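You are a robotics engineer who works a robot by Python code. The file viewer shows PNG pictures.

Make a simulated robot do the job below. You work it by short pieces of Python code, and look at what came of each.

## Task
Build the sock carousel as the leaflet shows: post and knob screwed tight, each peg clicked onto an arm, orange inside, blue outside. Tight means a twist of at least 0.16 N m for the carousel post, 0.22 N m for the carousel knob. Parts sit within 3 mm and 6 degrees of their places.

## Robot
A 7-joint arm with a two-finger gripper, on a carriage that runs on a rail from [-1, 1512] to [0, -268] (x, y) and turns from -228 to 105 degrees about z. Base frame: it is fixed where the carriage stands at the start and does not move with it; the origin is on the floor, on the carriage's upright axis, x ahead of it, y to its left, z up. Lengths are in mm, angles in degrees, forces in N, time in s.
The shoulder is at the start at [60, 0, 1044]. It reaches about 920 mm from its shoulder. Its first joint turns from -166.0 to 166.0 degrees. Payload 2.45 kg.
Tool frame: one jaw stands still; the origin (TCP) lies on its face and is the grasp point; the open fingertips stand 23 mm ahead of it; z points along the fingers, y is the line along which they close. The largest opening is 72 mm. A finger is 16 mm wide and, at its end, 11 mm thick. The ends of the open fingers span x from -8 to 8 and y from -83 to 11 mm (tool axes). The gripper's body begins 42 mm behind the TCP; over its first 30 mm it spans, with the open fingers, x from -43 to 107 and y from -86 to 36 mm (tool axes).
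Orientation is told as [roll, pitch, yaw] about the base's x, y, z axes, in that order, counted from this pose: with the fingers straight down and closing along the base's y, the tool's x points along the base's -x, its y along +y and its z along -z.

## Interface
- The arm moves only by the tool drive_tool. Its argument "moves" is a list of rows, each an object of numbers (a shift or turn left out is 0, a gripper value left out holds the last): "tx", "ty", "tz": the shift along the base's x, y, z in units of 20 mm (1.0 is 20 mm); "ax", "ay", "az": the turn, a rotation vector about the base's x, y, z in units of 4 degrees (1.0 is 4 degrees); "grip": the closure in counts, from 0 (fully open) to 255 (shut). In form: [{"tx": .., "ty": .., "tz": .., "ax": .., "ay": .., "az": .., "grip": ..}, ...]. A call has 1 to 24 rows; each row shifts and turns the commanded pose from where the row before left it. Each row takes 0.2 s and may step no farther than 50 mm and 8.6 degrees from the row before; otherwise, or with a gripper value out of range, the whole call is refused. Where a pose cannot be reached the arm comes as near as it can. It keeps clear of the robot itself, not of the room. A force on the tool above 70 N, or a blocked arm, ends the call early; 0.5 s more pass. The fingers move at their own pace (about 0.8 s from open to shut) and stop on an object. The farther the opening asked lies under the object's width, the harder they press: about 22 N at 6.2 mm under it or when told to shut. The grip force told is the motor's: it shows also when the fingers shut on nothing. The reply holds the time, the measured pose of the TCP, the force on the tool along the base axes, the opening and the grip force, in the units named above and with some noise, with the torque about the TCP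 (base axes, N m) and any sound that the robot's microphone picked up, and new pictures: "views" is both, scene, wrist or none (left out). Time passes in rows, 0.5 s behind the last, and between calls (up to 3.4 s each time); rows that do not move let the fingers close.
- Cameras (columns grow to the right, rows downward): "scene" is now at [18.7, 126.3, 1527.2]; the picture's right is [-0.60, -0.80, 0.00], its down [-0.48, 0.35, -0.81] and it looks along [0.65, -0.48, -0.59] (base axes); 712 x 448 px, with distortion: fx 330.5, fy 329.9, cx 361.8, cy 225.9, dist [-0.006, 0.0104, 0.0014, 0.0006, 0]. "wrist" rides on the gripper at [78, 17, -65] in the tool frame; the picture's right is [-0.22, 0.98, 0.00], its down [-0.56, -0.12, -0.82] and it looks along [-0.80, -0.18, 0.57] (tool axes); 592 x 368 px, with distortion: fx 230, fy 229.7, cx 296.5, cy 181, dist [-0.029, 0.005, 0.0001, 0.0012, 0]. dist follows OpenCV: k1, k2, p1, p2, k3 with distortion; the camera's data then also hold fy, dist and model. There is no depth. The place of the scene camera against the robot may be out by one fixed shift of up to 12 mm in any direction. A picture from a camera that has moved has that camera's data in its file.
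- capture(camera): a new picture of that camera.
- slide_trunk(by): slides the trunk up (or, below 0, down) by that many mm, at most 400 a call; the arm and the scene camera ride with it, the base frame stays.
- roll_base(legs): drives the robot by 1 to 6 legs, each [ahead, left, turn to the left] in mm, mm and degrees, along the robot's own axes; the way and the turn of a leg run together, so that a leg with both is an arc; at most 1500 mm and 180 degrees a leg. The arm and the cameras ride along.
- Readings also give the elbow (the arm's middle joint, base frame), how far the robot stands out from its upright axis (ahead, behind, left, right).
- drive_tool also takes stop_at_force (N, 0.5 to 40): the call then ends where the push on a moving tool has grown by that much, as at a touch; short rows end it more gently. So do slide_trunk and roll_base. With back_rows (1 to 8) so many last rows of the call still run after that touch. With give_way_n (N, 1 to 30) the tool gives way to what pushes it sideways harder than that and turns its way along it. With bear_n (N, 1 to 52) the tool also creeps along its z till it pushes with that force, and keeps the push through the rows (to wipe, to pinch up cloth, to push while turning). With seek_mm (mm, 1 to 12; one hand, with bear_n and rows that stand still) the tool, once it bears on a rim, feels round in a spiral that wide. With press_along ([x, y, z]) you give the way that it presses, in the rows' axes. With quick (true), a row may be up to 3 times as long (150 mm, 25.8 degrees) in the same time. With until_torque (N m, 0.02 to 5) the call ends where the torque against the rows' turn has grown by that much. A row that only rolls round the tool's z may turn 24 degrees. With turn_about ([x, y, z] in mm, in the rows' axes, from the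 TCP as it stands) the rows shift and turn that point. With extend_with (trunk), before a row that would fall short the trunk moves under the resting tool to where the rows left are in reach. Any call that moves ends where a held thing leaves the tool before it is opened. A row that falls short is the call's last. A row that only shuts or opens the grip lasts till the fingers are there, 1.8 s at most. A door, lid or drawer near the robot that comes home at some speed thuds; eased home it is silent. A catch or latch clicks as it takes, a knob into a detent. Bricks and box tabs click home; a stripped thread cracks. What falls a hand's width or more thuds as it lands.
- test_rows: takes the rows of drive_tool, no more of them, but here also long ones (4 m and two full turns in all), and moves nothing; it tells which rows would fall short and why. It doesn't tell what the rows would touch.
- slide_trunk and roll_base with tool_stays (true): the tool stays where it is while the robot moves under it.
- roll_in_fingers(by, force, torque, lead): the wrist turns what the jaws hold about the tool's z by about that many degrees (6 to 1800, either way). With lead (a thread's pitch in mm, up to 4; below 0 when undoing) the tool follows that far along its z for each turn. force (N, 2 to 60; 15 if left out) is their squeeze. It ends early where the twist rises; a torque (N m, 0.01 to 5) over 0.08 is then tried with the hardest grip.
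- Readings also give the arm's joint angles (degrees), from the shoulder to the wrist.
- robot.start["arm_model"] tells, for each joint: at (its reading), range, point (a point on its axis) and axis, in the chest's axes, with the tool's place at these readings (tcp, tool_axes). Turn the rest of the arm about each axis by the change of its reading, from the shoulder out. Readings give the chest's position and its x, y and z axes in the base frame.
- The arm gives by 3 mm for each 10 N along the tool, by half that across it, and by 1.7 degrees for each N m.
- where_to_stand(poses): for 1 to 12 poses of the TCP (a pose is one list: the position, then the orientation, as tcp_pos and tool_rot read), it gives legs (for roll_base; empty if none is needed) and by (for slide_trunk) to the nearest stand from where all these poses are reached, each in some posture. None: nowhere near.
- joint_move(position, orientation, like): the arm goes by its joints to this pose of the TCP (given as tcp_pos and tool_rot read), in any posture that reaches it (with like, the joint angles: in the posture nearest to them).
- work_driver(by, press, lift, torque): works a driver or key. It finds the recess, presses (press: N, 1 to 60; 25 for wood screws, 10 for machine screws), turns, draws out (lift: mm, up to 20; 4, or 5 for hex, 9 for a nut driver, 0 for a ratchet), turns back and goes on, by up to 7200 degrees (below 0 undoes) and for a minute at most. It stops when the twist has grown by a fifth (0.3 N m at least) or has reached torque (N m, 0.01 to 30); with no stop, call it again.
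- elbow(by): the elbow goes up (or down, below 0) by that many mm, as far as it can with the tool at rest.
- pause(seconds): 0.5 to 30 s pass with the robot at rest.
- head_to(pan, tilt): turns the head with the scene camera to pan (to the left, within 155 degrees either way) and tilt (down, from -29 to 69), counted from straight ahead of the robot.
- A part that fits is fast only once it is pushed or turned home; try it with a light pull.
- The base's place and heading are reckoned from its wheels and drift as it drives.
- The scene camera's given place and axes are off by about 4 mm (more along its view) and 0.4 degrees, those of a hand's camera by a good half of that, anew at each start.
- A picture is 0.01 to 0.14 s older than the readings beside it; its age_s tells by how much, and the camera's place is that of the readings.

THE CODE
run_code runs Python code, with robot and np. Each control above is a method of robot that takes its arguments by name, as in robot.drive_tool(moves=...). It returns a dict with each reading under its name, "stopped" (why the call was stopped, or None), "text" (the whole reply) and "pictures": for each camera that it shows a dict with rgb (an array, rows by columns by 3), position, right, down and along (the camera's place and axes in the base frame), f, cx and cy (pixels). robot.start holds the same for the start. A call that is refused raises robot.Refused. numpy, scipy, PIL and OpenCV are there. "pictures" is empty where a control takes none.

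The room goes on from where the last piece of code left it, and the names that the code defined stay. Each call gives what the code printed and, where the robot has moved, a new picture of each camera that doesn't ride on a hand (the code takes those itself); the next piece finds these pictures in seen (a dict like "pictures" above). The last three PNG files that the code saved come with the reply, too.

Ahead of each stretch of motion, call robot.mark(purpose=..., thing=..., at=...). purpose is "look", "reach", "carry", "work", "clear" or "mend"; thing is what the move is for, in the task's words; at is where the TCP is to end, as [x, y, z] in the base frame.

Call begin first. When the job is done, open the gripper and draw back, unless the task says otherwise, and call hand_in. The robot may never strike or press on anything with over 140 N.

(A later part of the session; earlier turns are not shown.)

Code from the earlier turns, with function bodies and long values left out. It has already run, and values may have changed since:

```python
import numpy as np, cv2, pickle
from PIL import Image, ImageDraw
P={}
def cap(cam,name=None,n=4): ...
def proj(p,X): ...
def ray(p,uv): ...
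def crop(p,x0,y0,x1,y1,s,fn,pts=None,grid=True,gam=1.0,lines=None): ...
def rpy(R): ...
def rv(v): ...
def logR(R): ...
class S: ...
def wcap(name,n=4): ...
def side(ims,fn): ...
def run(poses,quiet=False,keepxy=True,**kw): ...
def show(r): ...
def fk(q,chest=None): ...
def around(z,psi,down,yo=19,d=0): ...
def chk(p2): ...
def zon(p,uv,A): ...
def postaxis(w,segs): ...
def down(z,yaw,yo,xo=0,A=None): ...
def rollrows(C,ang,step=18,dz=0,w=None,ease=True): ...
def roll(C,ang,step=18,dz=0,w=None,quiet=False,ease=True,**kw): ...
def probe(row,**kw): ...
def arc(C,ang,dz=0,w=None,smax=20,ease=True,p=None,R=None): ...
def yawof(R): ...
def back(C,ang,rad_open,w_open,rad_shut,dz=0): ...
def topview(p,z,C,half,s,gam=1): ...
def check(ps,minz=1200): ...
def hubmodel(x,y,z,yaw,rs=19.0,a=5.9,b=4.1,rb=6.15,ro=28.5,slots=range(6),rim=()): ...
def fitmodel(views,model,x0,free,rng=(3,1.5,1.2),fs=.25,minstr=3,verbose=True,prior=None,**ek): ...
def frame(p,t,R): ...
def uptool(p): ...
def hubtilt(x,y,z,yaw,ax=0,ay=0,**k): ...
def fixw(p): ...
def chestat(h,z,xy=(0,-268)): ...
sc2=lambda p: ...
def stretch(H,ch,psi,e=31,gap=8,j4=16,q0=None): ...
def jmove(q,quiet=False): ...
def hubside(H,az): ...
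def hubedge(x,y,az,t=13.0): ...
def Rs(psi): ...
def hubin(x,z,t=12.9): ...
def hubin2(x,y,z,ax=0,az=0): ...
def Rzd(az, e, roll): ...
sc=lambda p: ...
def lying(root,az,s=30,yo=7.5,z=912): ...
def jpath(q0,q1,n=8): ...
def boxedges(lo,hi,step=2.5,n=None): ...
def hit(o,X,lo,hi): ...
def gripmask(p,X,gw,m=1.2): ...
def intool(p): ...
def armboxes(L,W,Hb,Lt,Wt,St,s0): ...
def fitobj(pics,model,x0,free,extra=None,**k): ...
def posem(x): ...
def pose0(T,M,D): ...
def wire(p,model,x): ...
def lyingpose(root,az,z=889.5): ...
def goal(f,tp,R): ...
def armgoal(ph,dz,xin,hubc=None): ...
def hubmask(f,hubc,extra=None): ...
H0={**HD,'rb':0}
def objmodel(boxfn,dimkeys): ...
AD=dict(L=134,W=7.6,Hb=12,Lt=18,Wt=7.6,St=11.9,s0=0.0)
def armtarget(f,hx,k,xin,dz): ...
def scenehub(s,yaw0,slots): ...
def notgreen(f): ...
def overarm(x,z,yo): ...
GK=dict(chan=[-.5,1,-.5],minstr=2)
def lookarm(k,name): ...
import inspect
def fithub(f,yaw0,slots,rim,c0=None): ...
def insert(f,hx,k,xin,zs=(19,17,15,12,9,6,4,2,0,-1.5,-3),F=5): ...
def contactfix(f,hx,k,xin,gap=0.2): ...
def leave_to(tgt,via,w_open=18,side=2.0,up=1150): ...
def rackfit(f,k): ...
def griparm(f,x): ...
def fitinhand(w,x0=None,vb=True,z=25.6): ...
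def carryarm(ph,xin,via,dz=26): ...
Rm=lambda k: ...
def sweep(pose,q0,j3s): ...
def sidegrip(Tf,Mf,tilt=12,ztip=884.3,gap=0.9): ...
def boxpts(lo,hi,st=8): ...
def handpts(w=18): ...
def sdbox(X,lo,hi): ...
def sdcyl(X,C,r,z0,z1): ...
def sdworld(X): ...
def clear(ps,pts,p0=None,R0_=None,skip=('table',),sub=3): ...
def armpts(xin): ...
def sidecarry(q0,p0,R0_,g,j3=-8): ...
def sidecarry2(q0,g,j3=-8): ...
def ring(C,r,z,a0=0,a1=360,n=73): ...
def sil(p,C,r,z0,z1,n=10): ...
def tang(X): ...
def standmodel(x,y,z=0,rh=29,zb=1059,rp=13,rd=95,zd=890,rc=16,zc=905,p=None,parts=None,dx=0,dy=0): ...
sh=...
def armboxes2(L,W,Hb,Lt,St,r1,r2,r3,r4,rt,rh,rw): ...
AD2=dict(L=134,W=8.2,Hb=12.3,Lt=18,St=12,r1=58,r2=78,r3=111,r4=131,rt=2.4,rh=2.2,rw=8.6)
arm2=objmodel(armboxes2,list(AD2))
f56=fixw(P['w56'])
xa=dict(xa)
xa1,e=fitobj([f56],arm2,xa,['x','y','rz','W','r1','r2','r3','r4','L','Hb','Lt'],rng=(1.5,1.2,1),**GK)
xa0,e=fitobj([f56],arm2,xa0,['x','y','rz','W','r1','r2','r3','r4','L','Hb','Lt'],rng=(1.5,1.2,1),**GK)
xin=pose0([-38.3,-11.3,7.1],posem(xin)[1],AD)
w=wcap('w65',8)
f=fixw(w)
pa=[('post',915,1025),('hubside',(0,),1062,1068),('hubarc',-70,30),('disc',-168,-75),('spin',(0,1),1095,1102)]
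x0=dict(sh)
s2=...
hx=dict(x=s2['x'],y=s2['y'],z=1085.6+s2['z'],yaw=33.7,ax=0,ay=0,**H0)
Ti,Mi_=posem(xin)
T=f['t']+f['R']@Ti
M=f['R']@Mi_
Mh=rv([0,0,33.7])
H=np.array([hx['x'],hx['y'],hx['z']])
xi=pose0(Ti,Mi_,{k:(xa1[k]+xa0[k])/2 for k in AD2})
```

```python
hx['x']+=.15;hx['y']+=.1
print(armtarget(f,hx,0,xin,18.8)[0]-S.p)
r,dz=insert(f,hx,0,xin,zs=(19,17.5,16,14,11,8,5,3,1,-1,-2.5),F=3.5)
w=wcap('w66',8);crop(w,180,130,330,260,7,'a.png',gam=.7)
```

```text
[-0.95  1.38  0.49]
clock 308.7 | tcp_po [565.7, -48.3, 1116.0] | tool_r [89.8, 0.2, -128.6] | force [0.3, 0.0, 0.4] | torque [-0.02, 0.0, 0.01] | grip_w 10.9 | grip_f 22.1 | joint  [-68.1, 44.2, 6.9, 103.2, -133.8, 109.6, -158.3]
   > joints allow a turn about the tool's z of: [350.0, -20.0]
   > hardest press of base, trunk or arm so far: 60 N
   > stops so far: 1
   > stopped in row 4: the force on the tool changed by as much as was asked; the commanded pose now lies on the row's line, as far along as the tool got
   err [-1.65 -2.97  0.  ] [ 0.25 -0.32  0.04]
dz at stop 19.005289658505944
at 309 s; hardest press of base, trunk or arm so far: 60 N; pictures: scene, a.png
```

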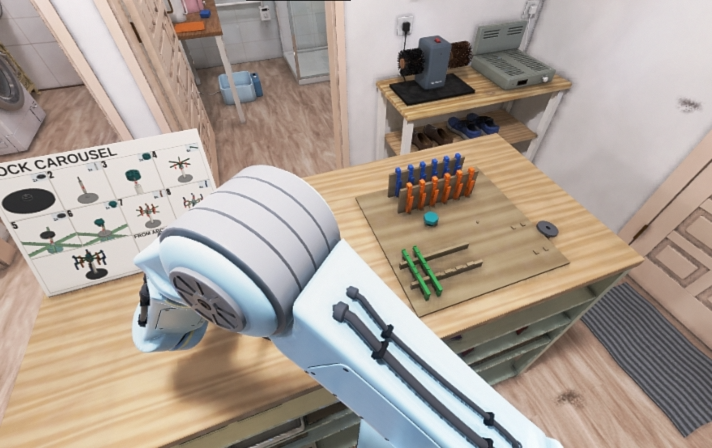

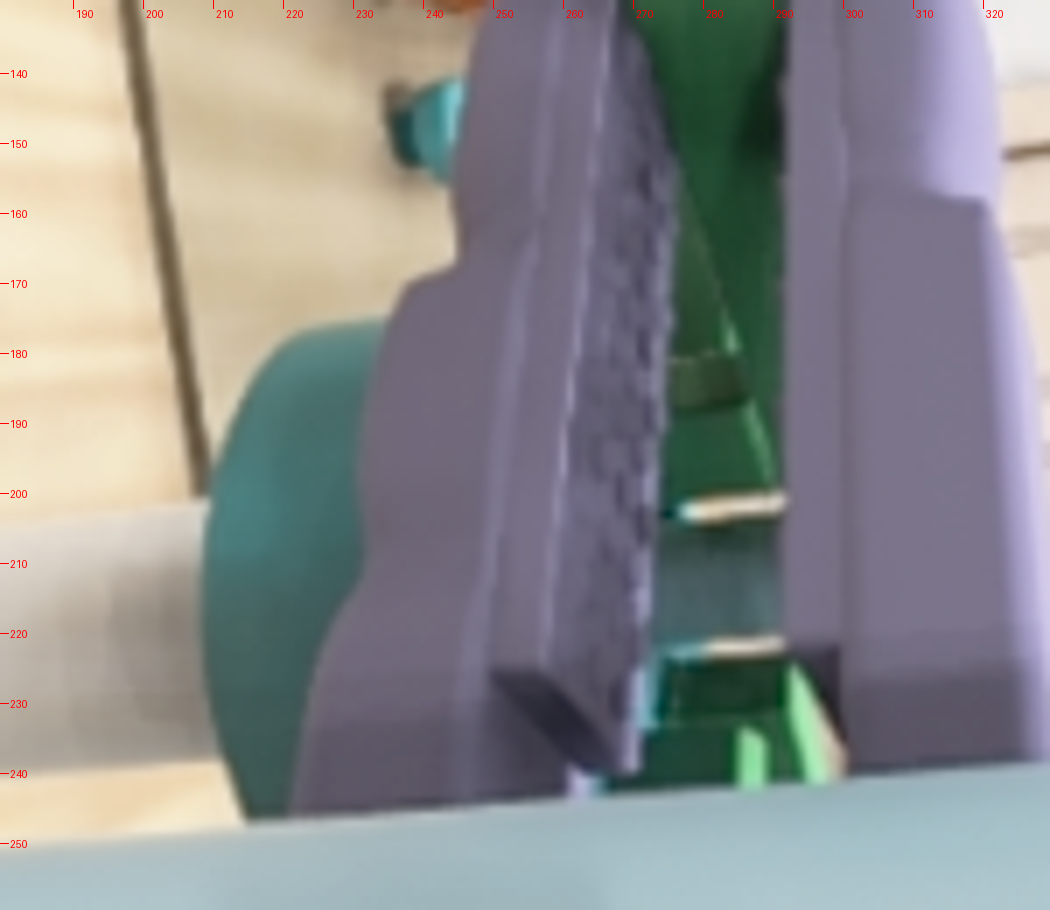

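```python
def sidefit(w,xin,yaw=33.7):
    f=fixw(w);x0=dict(sh);x0.update(x=535.8,y=-88.3,dx=0,dy=0);Ti,Mi_=posem(xin);T=f['t']+f['R']@Ti;M=f['R']@Mi_;Mh=rv([0,0,yaw])
    for fr,pr in ((['x','y','z'],{'z':(0,1)}),(['x','y','z','dx','dy'],{'z':(0,1),'dx':(0,1),'dy':(0,1)})):
        s2,e=fitmodel([(f,dict(p=f,parts=pa),None)],standmodel,x0,fr,rng=(3,2,1.2),prior=pr)
        H=np.array([s2['x'],s2['y'],1085.6+s2['z']]);print('  tenon centre in hub frame',((T+M@[5.7,0,-16.5]-H)@Mh).round(2),'t-H',(f['t']-H).round(2))
    return f,dict(x=H[0],y=H[1],z=H[2],yaw=yaw,ax=0,ay=0,**H0)
f,hx=sidefit(P['w65'],xin);f,hx=sidefit(w,xin)
for nm in ('w64','w65','w66'): print(nm,P[nm]['cmd'][0],P[nm]['tcp'][0],fixw(P[nm])['t'],fk(P[nm]['q'])[0])
def crossings(p,v_list,u0,u1):
    im=p['rgb'].astype(float).sum(2)
    return
crop(w,240,160,310,245,12,'a.png',gam=.6,lines=wire(intool(w),arm2,xi))
Image.fromarray(w['rgb']).resize((1184,736),Image.BICUBIC).save('b.png')
```

```text
{'x': 536.58, 'y': -88.71, 'z': -0.22} med 0.14 n 142
  tenon centre in hub frame [19.13 -1.4   1.79] t-H [30.22 40.54 29.79]
{'x': 536.47, 'y': -88.41, 'z': -0.12, 'dx': 0.23, 'dy': -0.25} med 0.1 n 144
  tenon centre in hub frame [19.05 -1.71  1.68] t-H [30.32 40.24 29.69]
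{'x': 535.61, 'y': -89.34, 'z': -0.23} med 0.2 n 143
  tenon centre in hub frame [18.47  0.76  2.18] t-H [28.44 42.04 30.12]
{'x': 535.47, 'y': -87.91, 'z': 0.45, 'dx': 0.48, 'dy': -0.91} med 0.08 n 145
  tenon centre in hub frame [17.78 -0.51  1.5 ] t-H [28.57 40.6  29.44]
w64 [ 564.78  -47.99 1124.28] [ 562.5  -47.7 1123.6] [ 561.55  -48.21 1122.73] [ 561.55  -47.8  1123.03]
w65 [ 568.3   -46.71 1115.3 ] [ 566.5  -46.7 1115.3] [ 566.79  -48.17 1115.17] [ 566.96  -47.68 1114.99]
w66 [ 567.35  -45.33 1116.  ] [ 565.7  -48.3 1116. ] [ 564.04  -47.31 1115.5 ] [ 565.25  -47.67 1115.07]
at 309 s; hardest press of base, trunk or arm so far: 60 N; pictures: a.png, b.png
```

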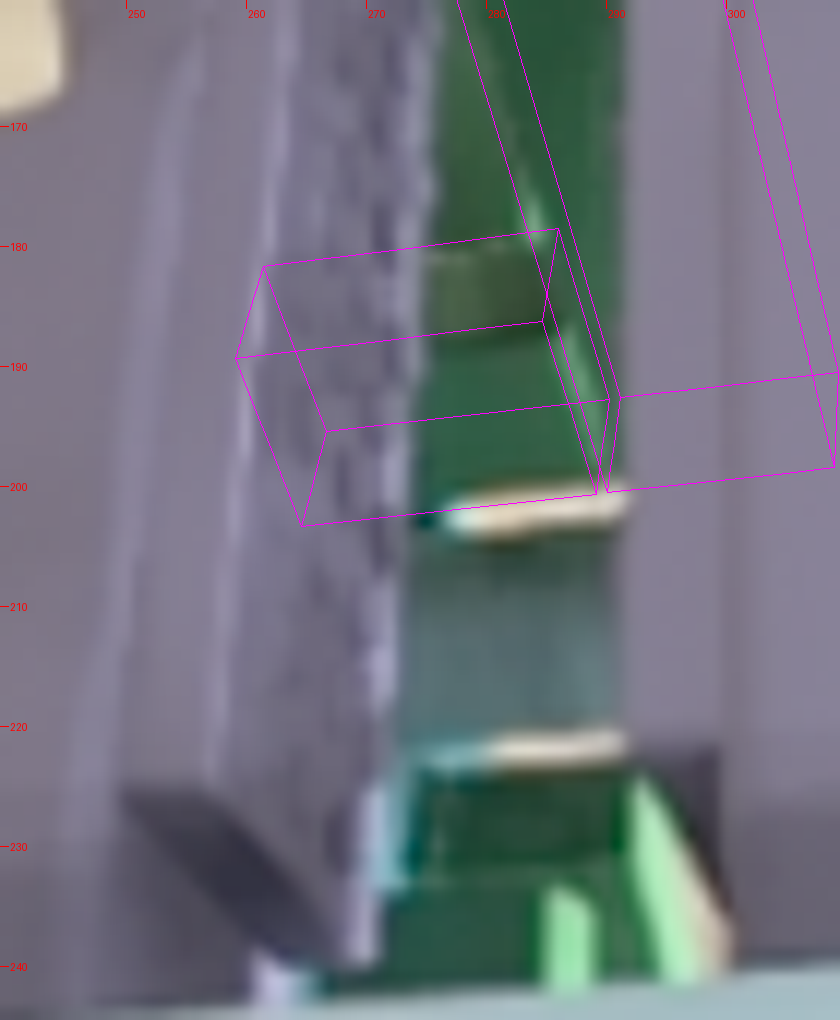

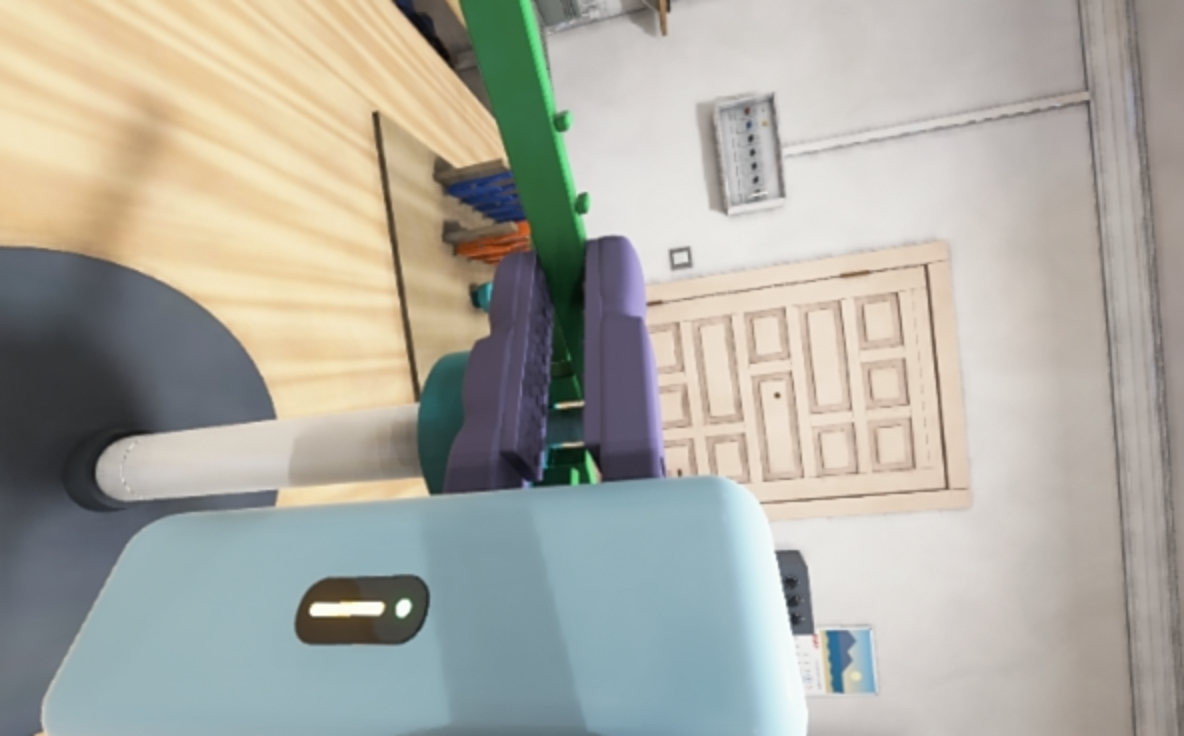

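```python
p=S.p+[0.9,0.9,0]
r=run([(p+[0,0,3],S.R),(p+[0,0,0.8],S.R)],quiet=True)
w=wcap('w67',8);f,hx=sidefit(w,xin);print(w['cmd'][0],w['tcp'][0],fixw(w)['t'],fk(w['q'])[0],r['force'])
```

```text
{'x': 537.83, 'y': -88.42, 'z': -0.76} med 0.12 n 142
  tenon centre in hub frame [20.03  0.33  2.2 ] t-H [29.98 42.53 30.16]
{'x': 537.71, 'y': -88.52, 'z': -0.9, 'dx': 0.25, 'dy': 0.02} med 0.11 n 143
  tenon centre in hub frame [20.18  0.35  2.34] t-H [30.1  42.63 30.3 ]
[ 568.25  -44.43 1116.8 ] [ 567.5  -46.1 1117. ] [ 567.81  -45.89 1115.  ] [ 566.64  -46.05 1116.52] [-0.2, 0.9, -0.4]
at 309 s; hardest press of base, trunk or arm so far: 60 N; pictures: scene
```

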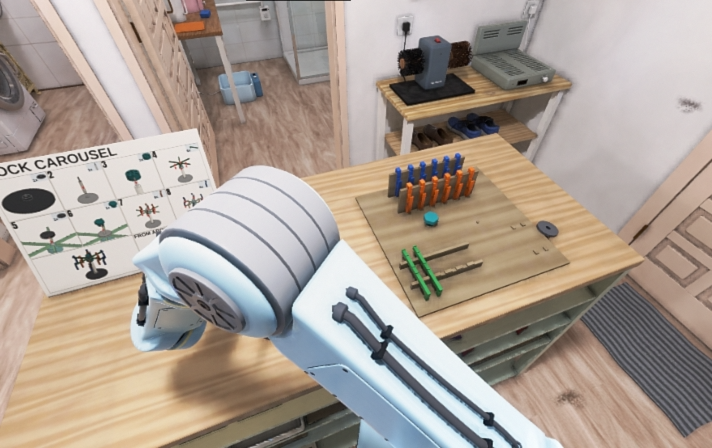

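```python
p=S.p+[-0.65,-0.65,0];z0=p[2]-19.3
r=run([(np.r_[p[:2],z0+dz],S.R) for dz in (19.3,17.5,16,14,11,8,5,3,1,-1,-2.5)],stop_at_force=4.5);print(S.p[2]-z0)
w=wcap('w68',8);crop(w,180,130,330,260,7,'a.png',gam=.7)
if S.p[2]-z0>14: f,hx=sidefit(w,xin);print(w['cmd'][0],w['tcp'][0],fixw(w)['t'],fk(w['q'])[0],r['force'])
```

```text
clock 310.7 | tcp_po [566.5, -46.1, 1115.6] | tool_r [89.9, 0.2, -128.6] | force [-0.2, -0.2, 0.4] | torque [0.0, 0.07, -0.03] | grip_w 10.9 | grip_f 21.7 | joint  [-68.3, 44.3, 6.7, 102.9, -133.6, 109.3, -158.3]
   > joints allow a turn about the tool's z of: [350.0, -20.0]
   > hardest press of base, trunk or arm so far: 60 N
   > stops so far: 1
   > stopped in row 4: the force on the tool changed by as much as was asked; the commanded pose now lies on the row's line, as far along as the tool got
   err [-1.1  -1.02  0.  ] [ 0.19 -0.4   0.04]
18.09999999999991
{'x': 536.89, 'y': -90.4, 'z': -1.77} med 0.14 n 141
  tenon centre in hub frame [20.27  1.03  2.32] t-H [29.81 43.29 30.22]
{'x': 536.91, 'y': -88.82, 'z': -0.87, 'dx': 0.02, 'dy': -0.93} med 0.09 n 142
  tenon centre in hub frame [19.37 -0.28  1.43] t-H [29.79 41.7  29.33]
[ 567.6   -45.08 1115.6 ] [ 566.5  -46.1 1115.6] [ 566.7   -47.12 1114.05] [ 566.1   -46.14 1114.99] [-0.2, -0.2, 0.4]
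at 311 s; hardest press of base, trunk or arm so far: 60 N; pictures: scene, a.png
```

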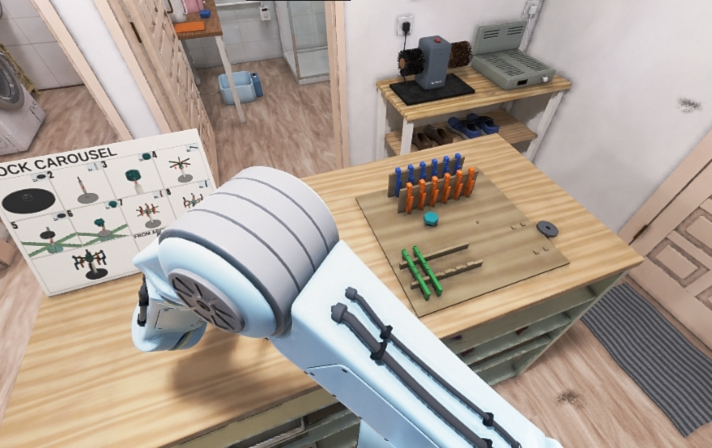

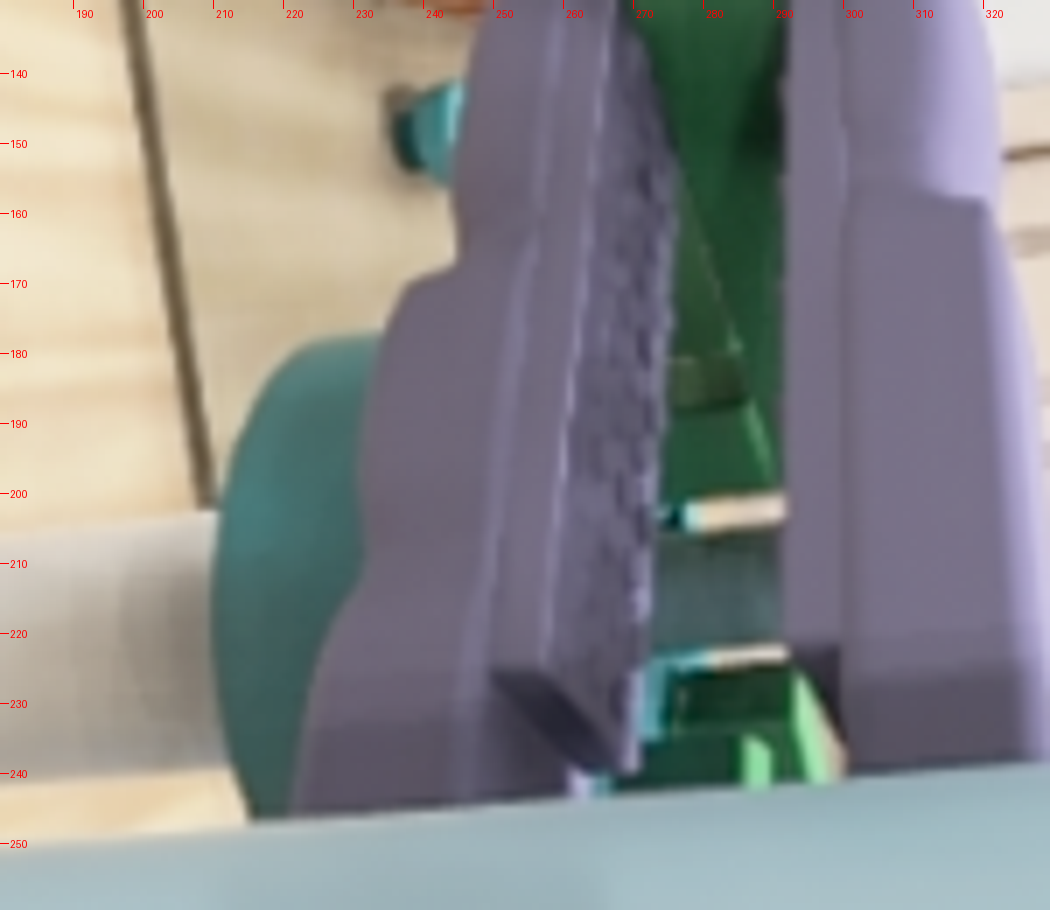

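```python
s=cap('scene','s68');q=sc(s);q0=np.array(S.last['joint angles']);t0,Rt0,_,_=fk(q0);o=np.array(q['position']);tg=np.array([552,-78,1090.])
def dline(a,b):
    X=np.linspace(a,b,40);d=(tg-o)/np.linalg.norm(tg-o);v=X-o;return np.linalg.norm(v-np.outer(v@d,d),axis=1).min()
print(o)
for j3,qq in sweep((t0+[0,0,6],Rt0),q0,(6.7,0,-10,-20,-30,-40,-50,-60)).items():
    pts=fk(qq)[2];dev=np.array([p[0] for p in jpath(q0,qq,10)])-t0
    print(qq.round(0),pts[3].round(0),proj(q,pts[3][None]).round(0),'upper',dline(pts[1],pts[3]).round(),'fore',dline(pts[3],pts[5]).round(),'elbow to cam',np.linalg.norm(pts[3]-o).round(),'dev',dev[4].round(1))
```

```text
[ 124.41 -113.95 1552.51]
[ -68.   44.    7.  103. -133.  109. -159.] [ 287.  -95. 1369.] [[256. 247.]] upper 7.0 fore 7.0 elbow to cam 246.0 dev [0. 0. 3.]
[ -73.   43.    0.  103. -128.  104. -156.] [ 272.  -81. 1370.] [[237. 268.]] upper 25.0 fore 25.0 elbow to cam 237.0 dev [0.  0.1 2.7]
[ -80.   44.  -10.  103. -121.   96. -152.] [ 251.  -58. 1368.] [[205. 307.]] upper 54.0 fore 54.0 elbow to cam 230.0 dev [0.2 0.2 0.7]
[ -87.   45.  -20.  103. -114.   88. -149.] [ 229.  -36. 1362.] [[169. 357.]] upper 84.0 fore 84.0 elbow to cam 231.0 dev [ 0.7 -0.1 -3.3]
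[ -93.   47.  -30.  103. -107.   80. -146.] [ 207.  -12. 1352.] [[129. 419.]] upper 117.0 fore 117.0 elbow to cam 239.0 dev [ 1.5 -1.4 -9.9]
[-100.   51.  -40.  103.  -99.   71. -144.] [ 184.   12. 1336.] [[ 87. 496.]] upper 152.0 fore 154.0 elbow to cam 257.0 dev [  2.6  -4.5 -19.7]
[-105.   55.  -50.  103.  -90.   62. -143.] [ 161.   37. 1313.] [[ 45. 584.]] upper 190.0 fore 168.0 elbow to cam 285.0 dev [  4.  -10.6 -33.3]
[-110.   61.  -60.  103.  -79.   52. -144.] [ 139.   61. 1281.] [[ 13. 674.]] upper 229.0 fore 168.0 elbow to cam 324.0 dev [  5.  -21.8 -51.3]
at 311 s; hardest press of base, trunk or arm so far: 60 N; pictures: none, as the robot has not moved
```

```python
robot.mark(purpose='look',thing='carousel hub slot',at=[float(v) for v in S.p+[0,0,6]])
r=run([(S.p+[0,0,6],S.R)],quiet=True);pz=(S.p.copy(),S.R.copy())
qs=sweep(pz,r['joint angles'],(6.7,0,-10,-20,-27))
for j in (-10,-27):
    r=robot.joint_move(position=pz[0].tolist(),orientation=rpy(pz[1]).tolist(),like=[float(v) for v in qs[j]]);S.last=r;S.log.append(r);show(r)
    if r['stopped'] or abs(r['joint angles'][2]-j)>8: break
s=cap('scene','s69',8);crop(s,225,190,325,290,10,'a.png',gam=.8)
w=wcap('w69',8);f,hx=sidefit(w,xin)
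```

```text
clock 312.6 | tcp_po [568.3, -44.9, 1120.6] | tool_r [89.7, -0.3, -128.8] | force [-0.5, 0.6, 0.4] | torque [-0.04, -0.02, 0.0] | grip_w 10.9 | grip_f 21.8 | joint  [-81.2, 44.2, -11.9, 102.5, -119.8, 94.2, -151.8]
   > hardest press of base, trunk or arm so far: 60 N
   > stops so far: 1
clock 313.9 | tcp_po [567.6, -45.4, 1120.4] | tool_r [89.7, -0.3, -128.7] | force [0.0, 0.0, 0.2] | torque [-0.03, 0.0, 0.0] | grip_w 10.9 | grip_f 22.0 | joint  [-91.6, 46.9, -27.3, 102.6, -109.0, 81.8, -146.9]
   > hardest press of base, trunk or arm so far: 60 N
   > stops so far: 1
{'x': 536.4, 'y': -90.3, 'z': 0.69} med 0.16 n 143
  tenon centre in hub frame [21.25  0.21  7.66] t-H [31.27 43.23 35.39]
{'x': 536.23, 'y': -89.77, 'z': 0.84, 'dx': 0.52, 'dy': -0.32} med 0.09 n 145
  tenon centre in hub frame [21.09 -0.32  7.5 ] t-H [31.43 42.69 35.23]
at 314 s; hardest press of base, trunk or arm so far: 60 N; pictures: scene, a.png
```

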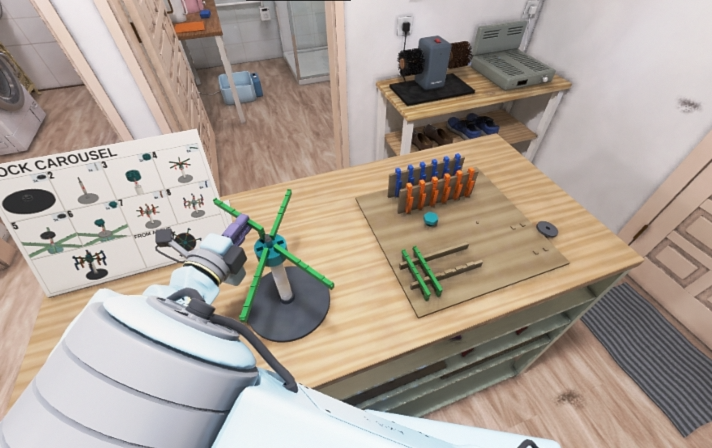

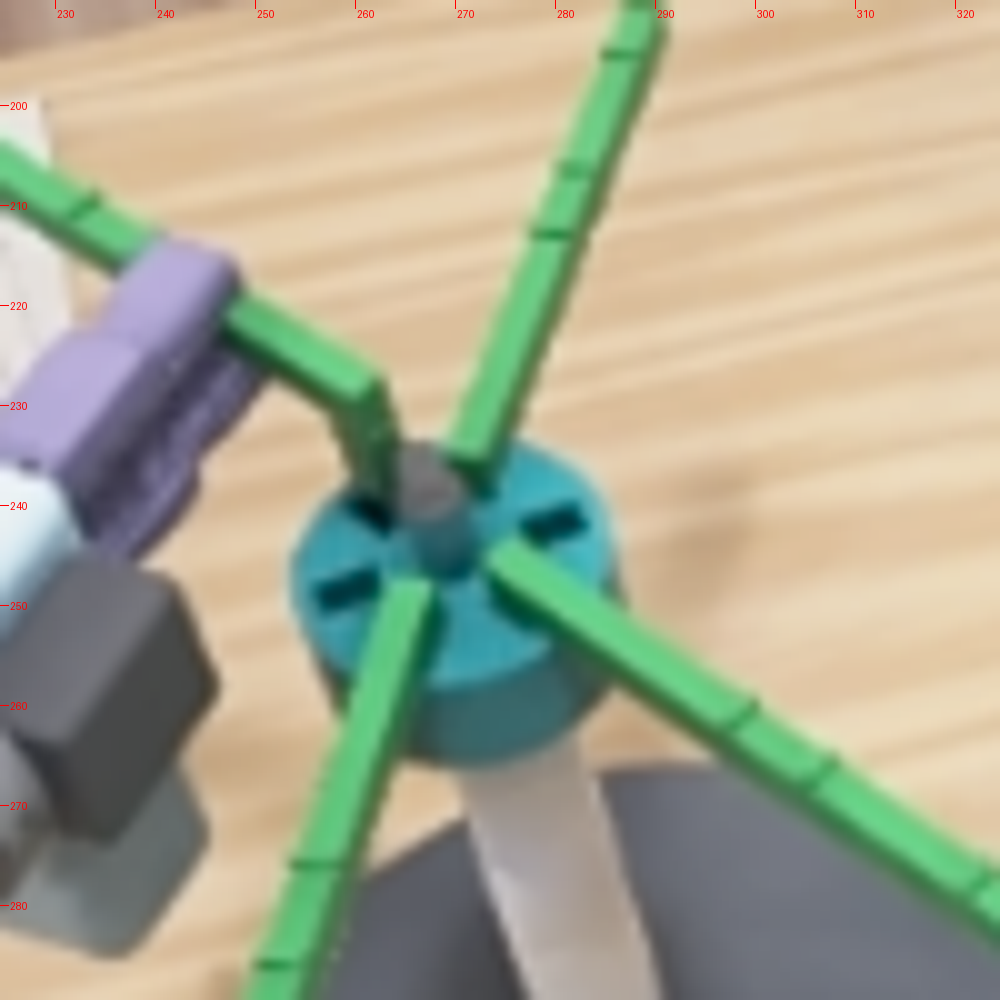

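```python
AD3=dict(L=132,W=8.0,Hb=12.2,Lt=17.5,St=11.4,r1=57.6,r2=75.1,r3=109.3,r4=127.0,rt=2.4,rh=2.2,rw=8.4)
def scenefit(s,w,xin,yaw=33.7,slots=(1,4),draw=True):
    q=sc(s);ng=notgreen(q)
    hs,e=fitmodel([(q,dict(slots=slots,rim=np.r_[np.arange(40,150,5),np.arange(165,205,5),np.arange(225,325,5)]),ng)],hubtilt,dict(x=535,y=-88.5,z=1084.5,yaw=yaw,ax=0,ay=0,**H0),['x','y','yaw'],rng=(2,1.2,1))
    f,hx=sidefit(w,xin,yaw);Ti,Mi_=posem(xin);T=f['t']+f['R']@Ti;M=f['R']@Mi_
    Hs=np.array([hs['x'],hs['y'],hs['z']]);T=T-[hx['x'],hx['y'],hx['z']]+Hs
    def ex(p,uv,Y): return ((Y[:,0]<30)|(Y[:,0]>60))&(Y[:,2]>-9)
    xs,e=fitobj([q],arm2,pose0(T,M,AD3),['x','y','rz'],rng=(2,1.2,1),extra=ex,**GK)
    Ts,Ms=posem(xs);Mh=rv([0,0,hs['yaw']])
    print('scene - wrist',(Ts-T).round(2),'tenon centre by scene',((Ts+Ms@[5.7,0,-16.5]-Hs)@Mh).round(2),'yaw diff',logR(Ms@Mh.T).round(1))
    if draw: crop(s,205,190,295,270,12,'a.png',gam=.8,lines=wire(q,arm2,xs),pts=proj(q,hubtilt(**hs,slots=(0,1,4),rim=np.arange(0,360,10))[0]))
    return f,hx,hs,Ts-T
f,hx,hs,d=scenefit(s,w,xin)
```

```text
{'x': 534.43, 'y': -89.14, 'yaw': 33.51} med 0.1 n 54
{'x': 536.4, 'y': -90.3, 'z': 0.69} med 0.16 n 143
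  tenon centre in hub frame [21.25  0.21  7.66] t-H [31.27 43.23 35.39]
{'x': 536.23, 'y': -89.77, 'z': 0.84, 'dx': 0.52, 'dy': -0.32} med 0.09 n 145
  tenon centre in hub frame [21.09 -0.32  7.5 ] t-H [31.43 42.69 35.23]
{'x': 548.48, 'y': -82.83, 'rz': 0.13} med 0.16 n 156
scene - wrist [ 1.   -2.01  0.  ] tenon centre by scene [20.81 -2.46  7.5 ] yaw diff [-0.2  0.2  0.4]
at 314 s; hardest press of base, trunk or arm so far: 60 N; pictures: a.png
```

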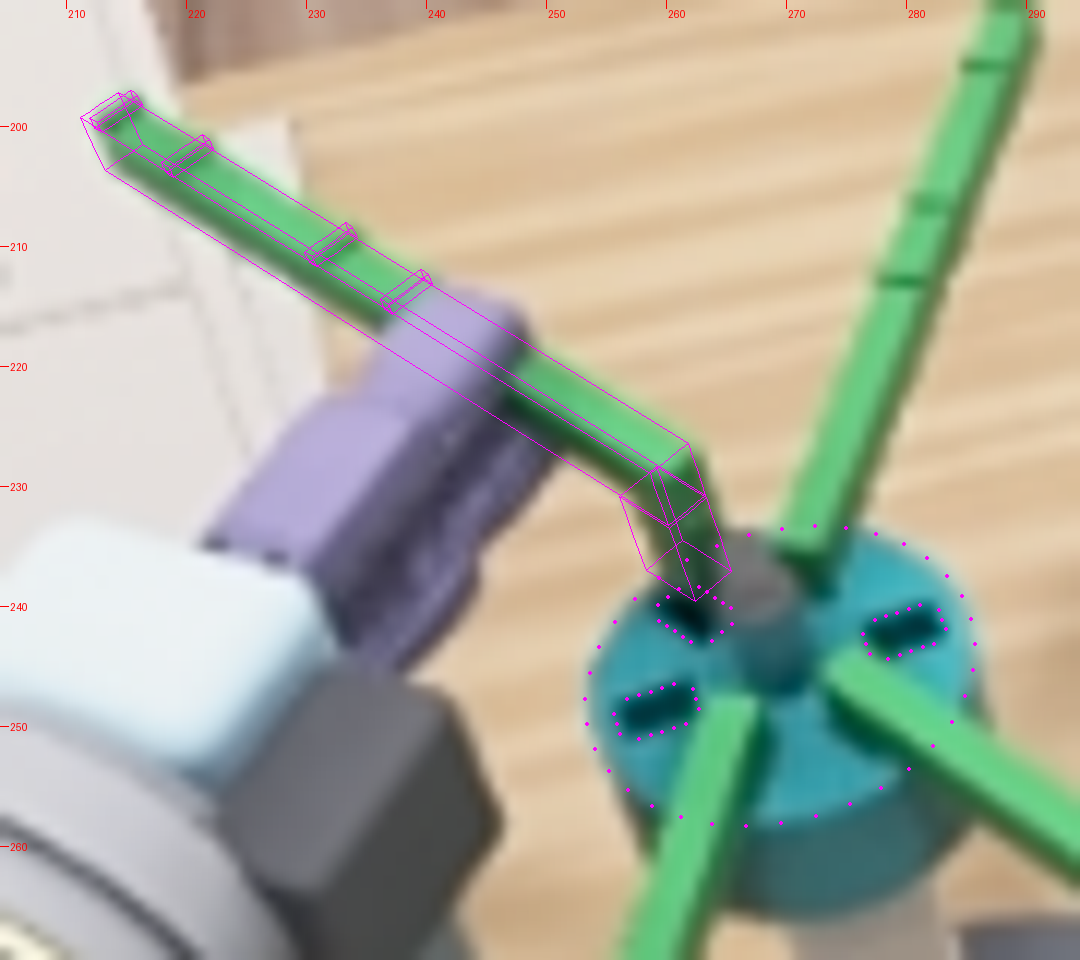

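```python
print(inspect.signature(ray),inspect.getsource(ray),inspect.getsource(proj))
def raysof(p,x0,y0,x1,y1,ss):
    u=x0+(np.arange((x1-x0)*ss)+.5)/ss-.5;v=y0+(np.arange((y1-y0)*ss)+.5)/ss-.5;U,V=np.meshgrid(u,v)
    K=np.array([[p['f'],0,p['cx']],[0,p.get('fy',p['f']),p['cy']],[0,0,1.]])
    n=cv2.undistortPoints(np.stack([U,V],-1).reshape(-1,1,2),K,np.array(p['dist'],float)).reshape(-1,2)
    D=n[:,:1]*np.array(p['right'])+n[:,1:]*np.array(p['down'])+np.array(p['along']);return D,U.shape
def castboxes(o,D,T,M,B):
    o=(o-T)@M;D=D@M;best=np.full(len(D),1e9);fid=np.full(len(D),-1)
    for lo,hi in B:
        t0=(np.array(lo)-o)/D;t1=(np.array(hi)-o)/D;tn=np.minimum(t0,t1);tf=np.maximum(t0,t1).min(1);ax=tn.argmax(1);t=tn.max(1);h=(t<tf)&(t<best)&(t>0)
        best[h]=t[h];fid[h]=(ax*2+(D[np.arange(len(D)),ax]<0))[h]
    return fid,best
def renderfit(p,bg,roi,maskfn,Bfn,x0,free,ss=5,sig=.75,steps=None,vb=True):
    x0_,y0_,x1_,y1_=roi;D,shp=raysof(p,*roi,ss);im=p['rgb'][y0_:y1_,x0_:x1_].astype(float);b=bg[y0_:y1_,x0_:x1_].astype(float);o=np.array(p['position'])
    U,V=np.meshgrid(np.arange(x0_,x1_),np.arange(y0_,y1_));m=maskfn(U,V)
    def alphas(x):
        T,M=posem(x);fid,_=castboxes(o,D,T,M,Bfn(x));fid=fid.reshape(shp)
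        return np.stack([cv2.resize(cv2.GaussianBlur((fid==k).astype(np.float32),(0,0),sig*ss),im.shape[1::-1],interpolation=cv2.INTER_AREA) for k in range(6)],-1)
    A=alphas(x0);m=m&(cv2.dilate((A.sum(2)>.3).astype(np.uint8),np.ones((5,5)))>0)
    def res(v,full=False):
        x=dict(x0);x.update(zip(free,v));A=alphas(x);out=np.zeros_like(im)
        for c in range(3):
            X=np.concatenate([A,((1-A.sum(2))*b[...,c])[...,None]],2);co=np.linalg.lstsq(X[m],im[m][:,c],rcond=1e-4)[0];out[...,c]=X@co
        return out if full else (out-im)[m].ravel()
    v=np.array([x0[k] for k in free],float)
    for it in range(8):
        r0=res(v);wt=1/np.sqrt(1+(r0/15)**2);J=np.stack([(res(v+.3*e_)-res(v-.3*e_))/.6 for e_ in np.eye(len(v))],1)
        dv=-np.linalg.lstsq(J*wt[:,None],r0*wt,rcond=None)[0];v+=np.clip(dv,-1,1)
        if np.abs(dv).max()<.02: break
    x=dict(x0);x.update(zip(free,v))
    if vb: print({k:round(float(x[k]),2) for k in free},'rms',res(v).std().round(1))
    return x,np.clip(res(v,True),0,255)*np.where(m,1,.6)[...,None],im
Bf=lambda x:[(lo,hi) for lo,hi,_ in armboxes2(**{k:x[k] for k in AD3})]
q=sc(s);Ti,Mi_=posem(xin);T=f['t']+f['R']@Ti-[hx['x'],hx['y'],hx['z']]+[hs['x'],hs['y'],hs['z']];M=f['R']@Mi_
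mk=lambda U,V:((U-V*.0>250)&(V<237)&(U<265))|((U+V*.8<406)&(U>226))
for sg in (.6,.8):
    xr,mod,im=renderfit(q,P['s59']['rgb'],(222,198,270,244),mk,Bf,pose0(T+[.5,-1,0],M,AD3),['x','y'],sig=sg);print(posem(xr)[0]-T)
xr2,_,_=renderfit(q,P['s59']['rgb'],(222,198,270,244),mk,Bf,xr,['x','y','z']);print(posem(xr2)[0]-T)
Image.fromarray(np.hstack([im,mod]).astype(np.uint8)).resize((96*12,46*12),Image.NEAREST).save('a.png')
```

```text
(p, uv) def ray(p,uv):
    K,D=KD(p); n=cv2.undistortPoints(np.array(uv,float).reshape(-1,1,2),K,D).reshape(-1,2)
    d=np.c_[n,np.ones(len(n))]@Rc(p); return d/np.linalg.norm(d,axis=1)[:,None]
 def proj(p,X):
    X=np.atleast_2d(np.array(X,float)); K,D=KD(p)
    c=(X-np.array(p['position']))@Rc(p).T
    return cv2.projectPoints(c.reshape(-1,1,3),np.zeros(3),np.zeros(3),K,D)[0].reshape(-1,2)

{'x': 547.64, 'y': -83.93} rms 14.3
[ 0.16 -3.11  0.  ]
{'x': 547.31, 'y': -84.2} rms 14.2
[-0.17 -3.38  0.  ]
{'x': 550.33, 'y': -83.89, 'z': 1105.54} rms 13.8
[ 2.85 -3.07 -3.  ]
at 314 s; hardest press of base, trunk or arm so far: 60 N; pictures: a.png
```

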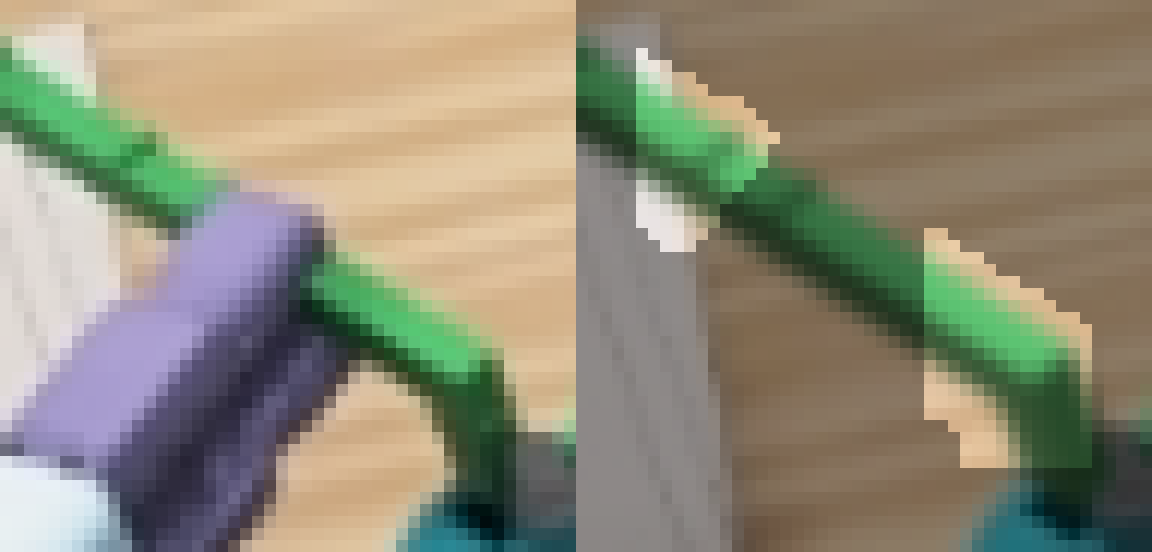

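```python
for nm,sl in (('s69',(1,4)),('s59',(0,1,4)),('s59',(1,4))):
    qq=sc(P[nm]);h_,e=fitmodel([(qq,dict(slots=sl,rim=()),None)],hubtilt,dict(x=534.6,y=-88.8,z=1084.5,yaw=33.5,ax=0,ay=0,**H0),['x','y','yaw'],rng=(1.5,1.2,1))
    print(proj(qq,[h_['x'],h_['y'],1084.5]).round(2),qq['position'].round(1))
# the same render fit on the seated opposite arm, as a check of bias
Mo=rv([0,0,hs['yaw']+180]);To=np.array([hs['x'],hs['y'],1084.5])+Mo@[13.25,0,0]
bg=cv2.inpaint(s['rgb'],cv2.dilate((((s['rgb'][...,1].astype(float)-s['rgb'][...,2])/(s['rgb'][...,1]+10.)>.22)&(s['rgb'][...,1]>s['rgb'][...,0])).astype(np.uint8),np.ones((3,3))),3,cv2.INPAINT_TELEA)
Bo=lambda x:[b for i,b in enumerate(Bf(x)) if i!=1]
xo,mod,im=renderfit(q,bg,(268,238,338,292),lambda U,V:U>271,Bo,pose0(To,Mo,AD3),['x','y','rz'],sig=.7);print((posem(xo)[0]-To)@Mo)
xr,mod2,im2=renderfit(q,bg,(205,192,275,246),lambda U,V:((U>250)&(V<237)&(U<265))|((U+V*.8<406)),Bf,xr,['x','y','rz'],sig=.7);print(posem(xr)[0]-T)
Image.fromarray(np.vstack([np.hstack([im,mod]),np.hstack([im2,mod2])]).astype(np.uint8)).resize((140*8,108*8),Image.NEAREST).save('a.png')
```

```text
{'x': 534.76, 'y': -89.28, 'yaw': 33.26} med 0.05 n 32
[[269.67 245.29]] [ 124.6 -114.  1553.6]
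{'x': 534.93, 'y': -88.27, 'yaw': 33.43} med 0.07 n 48
[[269.63 244.72]] [ 126.  -112.3 1551.6]
{'x': 534.87, 'y': -88.34, 'yaw': 33.36} med 0.06 n 32
[[269.67 244.73]] [ 126.  -112.3 1551.6]
{'x': 521.32, 'y': -99.31, 'rz': -1.54} rms 11.5
[3.3  1.24 0.  ]
{'x': 547.23, 'y': -84.05, 'rz': -0.21} rms 13.9
[-0.26 -3.23  0.  ]
at 314 s; hardest press of base, trunk or arm so far: 60 N; pictures: a.png
```

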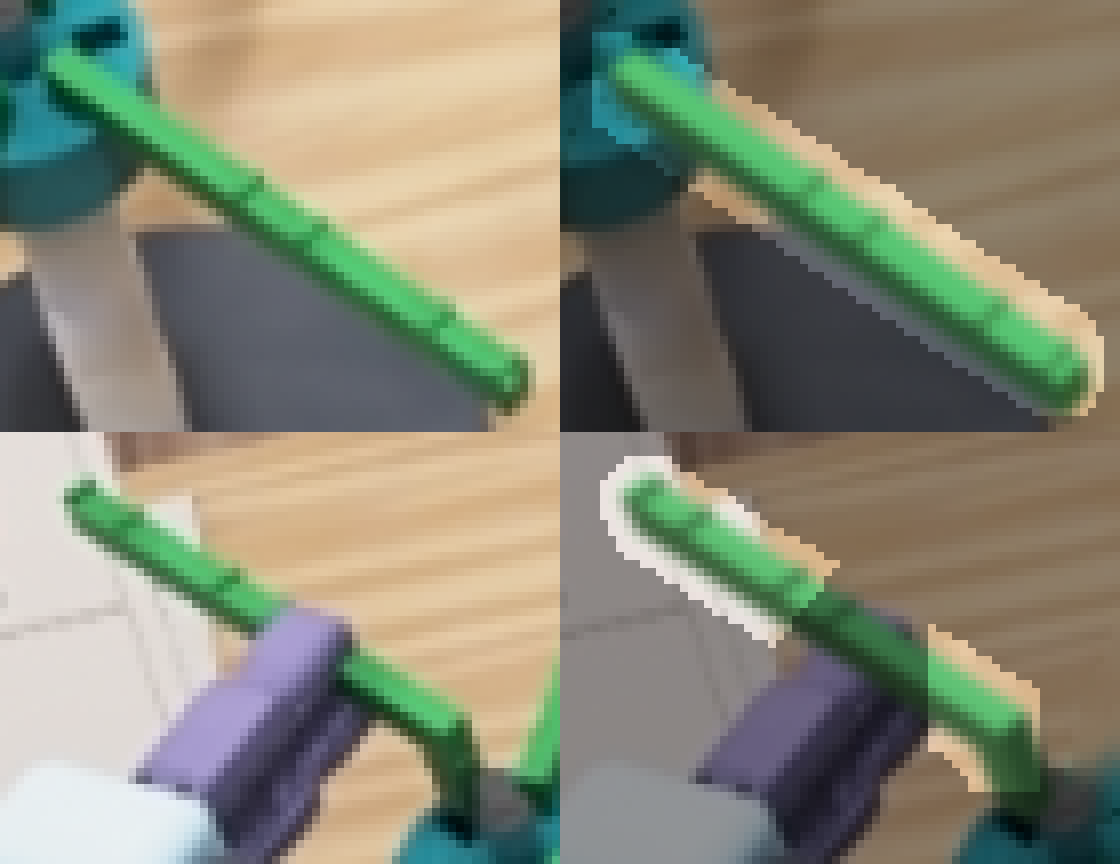

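```python
def lin(p,g=2.2):
    q=dict(p);q['rgb']=255*(p['rgb']/255.)**g;return q
for g_ in (1.6,2.2):
  for sg in (.45,.6):
    xr,mod2,im2=renderfit(lin(q,g_),255*(bg/255.)**g_,(205,192,275,246),lambda U,V:((U>250)&(V<237)&(U<265))|((U+V*.8<406)),Bf,xr,['x','y','rz'],sig=sg);print(g_,sg,posem(xr)[0]-T)
Image.fromarray((255*(np.hstack([im2,mod2])/255)**(1/2.2)).astype(np.uint8)).resize((140*8,54*8),Image.NEAREST).save('a.png')
```

```text
{'x': 547.29, 'y': -84.11, 'rz': -0.11} rms 13.6
1.6 0.45 [-0.2  -3.29  0.  ]
{'x': 547.3, 'y': -84.16, 'rz': -0.06} rms 13.2
1.6 0.6 [-0.18 -3.34  0.  ]
{'x': 547.38, 'y': -84.25, 'rz': 0.06} rms 12.1
2.2 0.45 [-0.1  -3.43  0.  ]
{'x': 547.37, 'y': -84.27, 'rz': 0.08} rms 12.0
2.2 0.6 [-0.11 -3.44  0.  ]
at 314 s; hardest press of base, trunk or arm so far: 60 N; pictures: a.png
```

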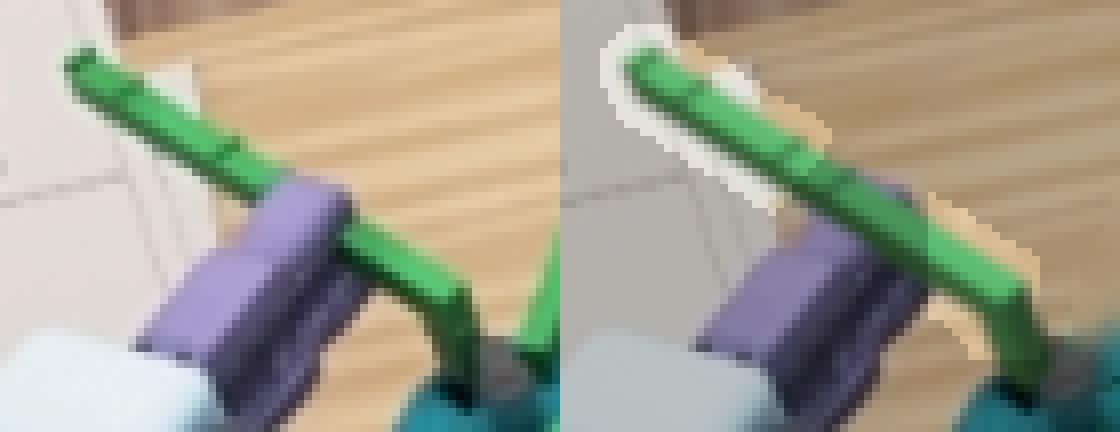

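```python
robot.mark(purpose='carry',thing='carousel arm',at=[float(v) for v in S.p+[-1.6,2.3,-23]])
p=S.p+[-1.6,2.3,0]
r=run([(p+[0,0,-1],S.R),(p+[0,0,-4],S.R)],stop_at_force=4.5)
def both(n):
    s=cap('scene','s'+n,8);w=wcap('w'+n,8);q=sc(s);f,hx=sidefit(w,xin,33.4)
    hs,e=fitmodel([(q,dict(slots=(1,4),rim=()),None)],hubtilt,dict(x=534.6,y=-88.8,z=1084.5,yaw=33.5,ax=0,ay=0,**H0),['x','y','yaw'],rng=(1.5,1.2,1))
    Ti,Mi_=posem(xin);Hs=np.array([hs['x'],hs['y'],hs['z']]);T=f['t']+f['R']@Ti-[hx['x'],hx['y'],hx['z']]+Hs;M=f['R']@Mi_
    im=s['rgb'];bg=cv2.inpaint(im,cv2.dilate((((im[...,1].astype(float)-im[...,2])/(im[...,1]+10.)>.22)&(im[...,1]>im[...,0])).astype(np.uint8),np.ones((3,3))),3,cv2.INPAINT_TELEA)
    a=proj(q,T+M@[22,0,12])[0];b=proj(q,T+M@[66,0,12])[0];c=proj(q,T+M@[0,0,-8])[0]
    xr,mod2,im2=renderfit(lin(q,1.8),255*(bg/255.)**1.8,(200,190,275,250),lambda U,V:((U>a[0]-1)&(V<c[1])&(U<c[0]+3))|((U+V*.8<b[0]+b[1]*.8)),Bf,pose0(T+[-.3,-3,0],M,AD3),['x','y'],sig=.55)
    Ts,Ms=posem(xr);Mh=rv([0,0,hs['yaw']]);tc=(Ts+Ms@[5.7,0,-16.5]-Hs)@Mh;print('scene-wrist',(Ts-T).round(2),'tenon',tc.round(2),'need',(Mh@[18.96-tc[0],-tc[1],0]).round(2))
    crop(s,235,205,295,265,14,'a.png',gam=.8);return Mh@[18.96-tc[0],-tc[1],0],tc[2]
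d,h=both('70')
```

```text
clock 314.7 | tcp_po [566.8, -43.4, 1117.1] | tool_r [89.7, -0.3, -128.7] | force [0.6, 0.9, -0.6] | torque [-0.01, 0.01, -0.02] | grip_w 10.9 | grip_f 21.8 | joint  [-91.7, 47.4, -27.1, 102.5, -108.9, 82.1, -146.8]
   > joints allow a turn about the tool's z of: [350.0, -20.0]
   > hardest press of base, trunk or arm so far: 60 N
   > stops so far: 1
   err [ 0.8  -0.62 -0.5 ] [-0.08  0.07 -0.06]
{'x': 537.07, 'y': -88.81, 'z': -0.07} med 0.14 n 142
  tenon centre in hub frame [20.57  2.74  2.93] t-H [29.31 44.86 30.7 ]
{'x': 536.92, 'y': -89.22, 'z': -0.36, 'dx': 0.31, 'dy': 0.26} med 0.11 n 144
  tenon centre in hub frame [20.92  3.    3.23] t-H [29.46 45.27 31.  ]
{'x': 534.81, 'y': -89.21, 'yaw': 33.24} med 0.04 n 32
{'x': 546.0, 'y': -81.39} rms 12.1
scene-wrist [ 0.05 -3.05  0.  ] tenon [19.27  0.48  3.23] need [ 0.   -0.58  0.  ]
at 315 s; hardest press of base, trunk or arm so far: 60 N; pictures: scene, a.png
```

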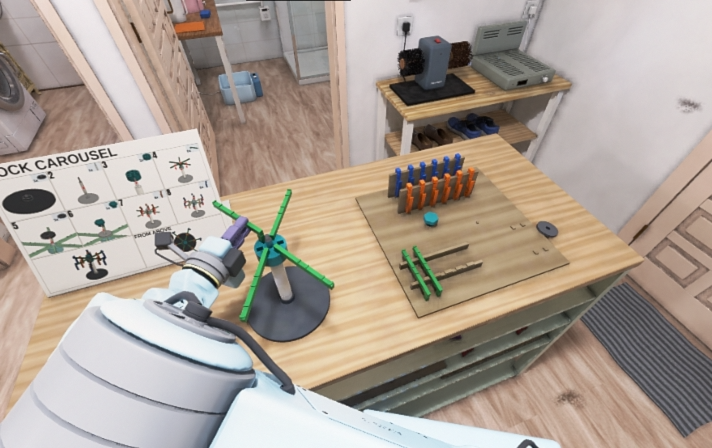

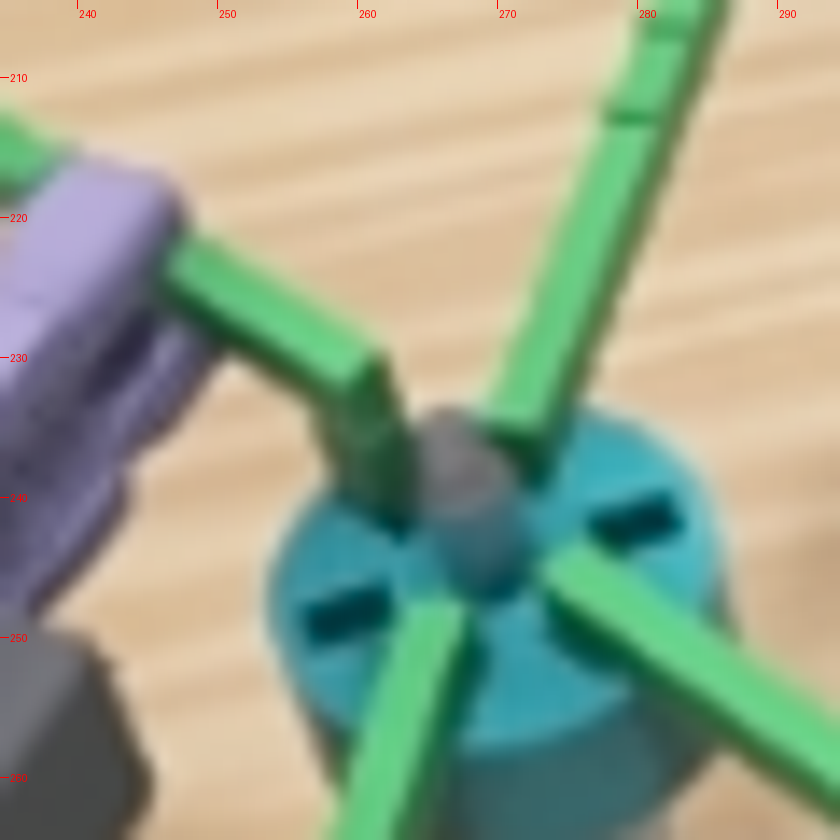

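```python
p=S.p+[0,-0.65,0];z0=p[2]-19.7
r=run([(np.r_[p[:2],z0+dz],S.R) for dz in (19,17.5,16,14,11,8,5,3,1,-1,-2.5)],stop_at_force=4.5);print(S.p[2]-z0)
if S.p[2]-z0>14: d,h=both('71')
else: s=cap('scene','s71',8);crop(s,235,205,295,265,14,'a.png',gam=.8)
```

```text
clock 317.7 | tcp_po [567.3, -42.5, 1096.6] | tool_r [89.7, -0.4, -128.7] | force [-0.1, 0.7, 1.4] | torque [-0.03, 0.0, -0.03] | grip_w 10.9 | grip_f 21.7 | joint  [-91.3, 49.6, -26.6, 102.5, -108.9, 82.0, -144.5]
   > joints allow a turn about the tool's z of: [350.0, -30.0]
   > hardest press of base, trunk or arm so far: 60 N
   > stops so far: 1
   > stopped in row 11: the force on the tool changed by as much as was asked; the commanded pose now lies on the row's line, as far along as the tool got
   err [1.3  0.93 0.  ] [-0.15  0.13 -0.06]
-1.2999999999999545
at 318 s; hardest press of base, trunk or arm so far: 60 N; pictures: scene, a.png
```

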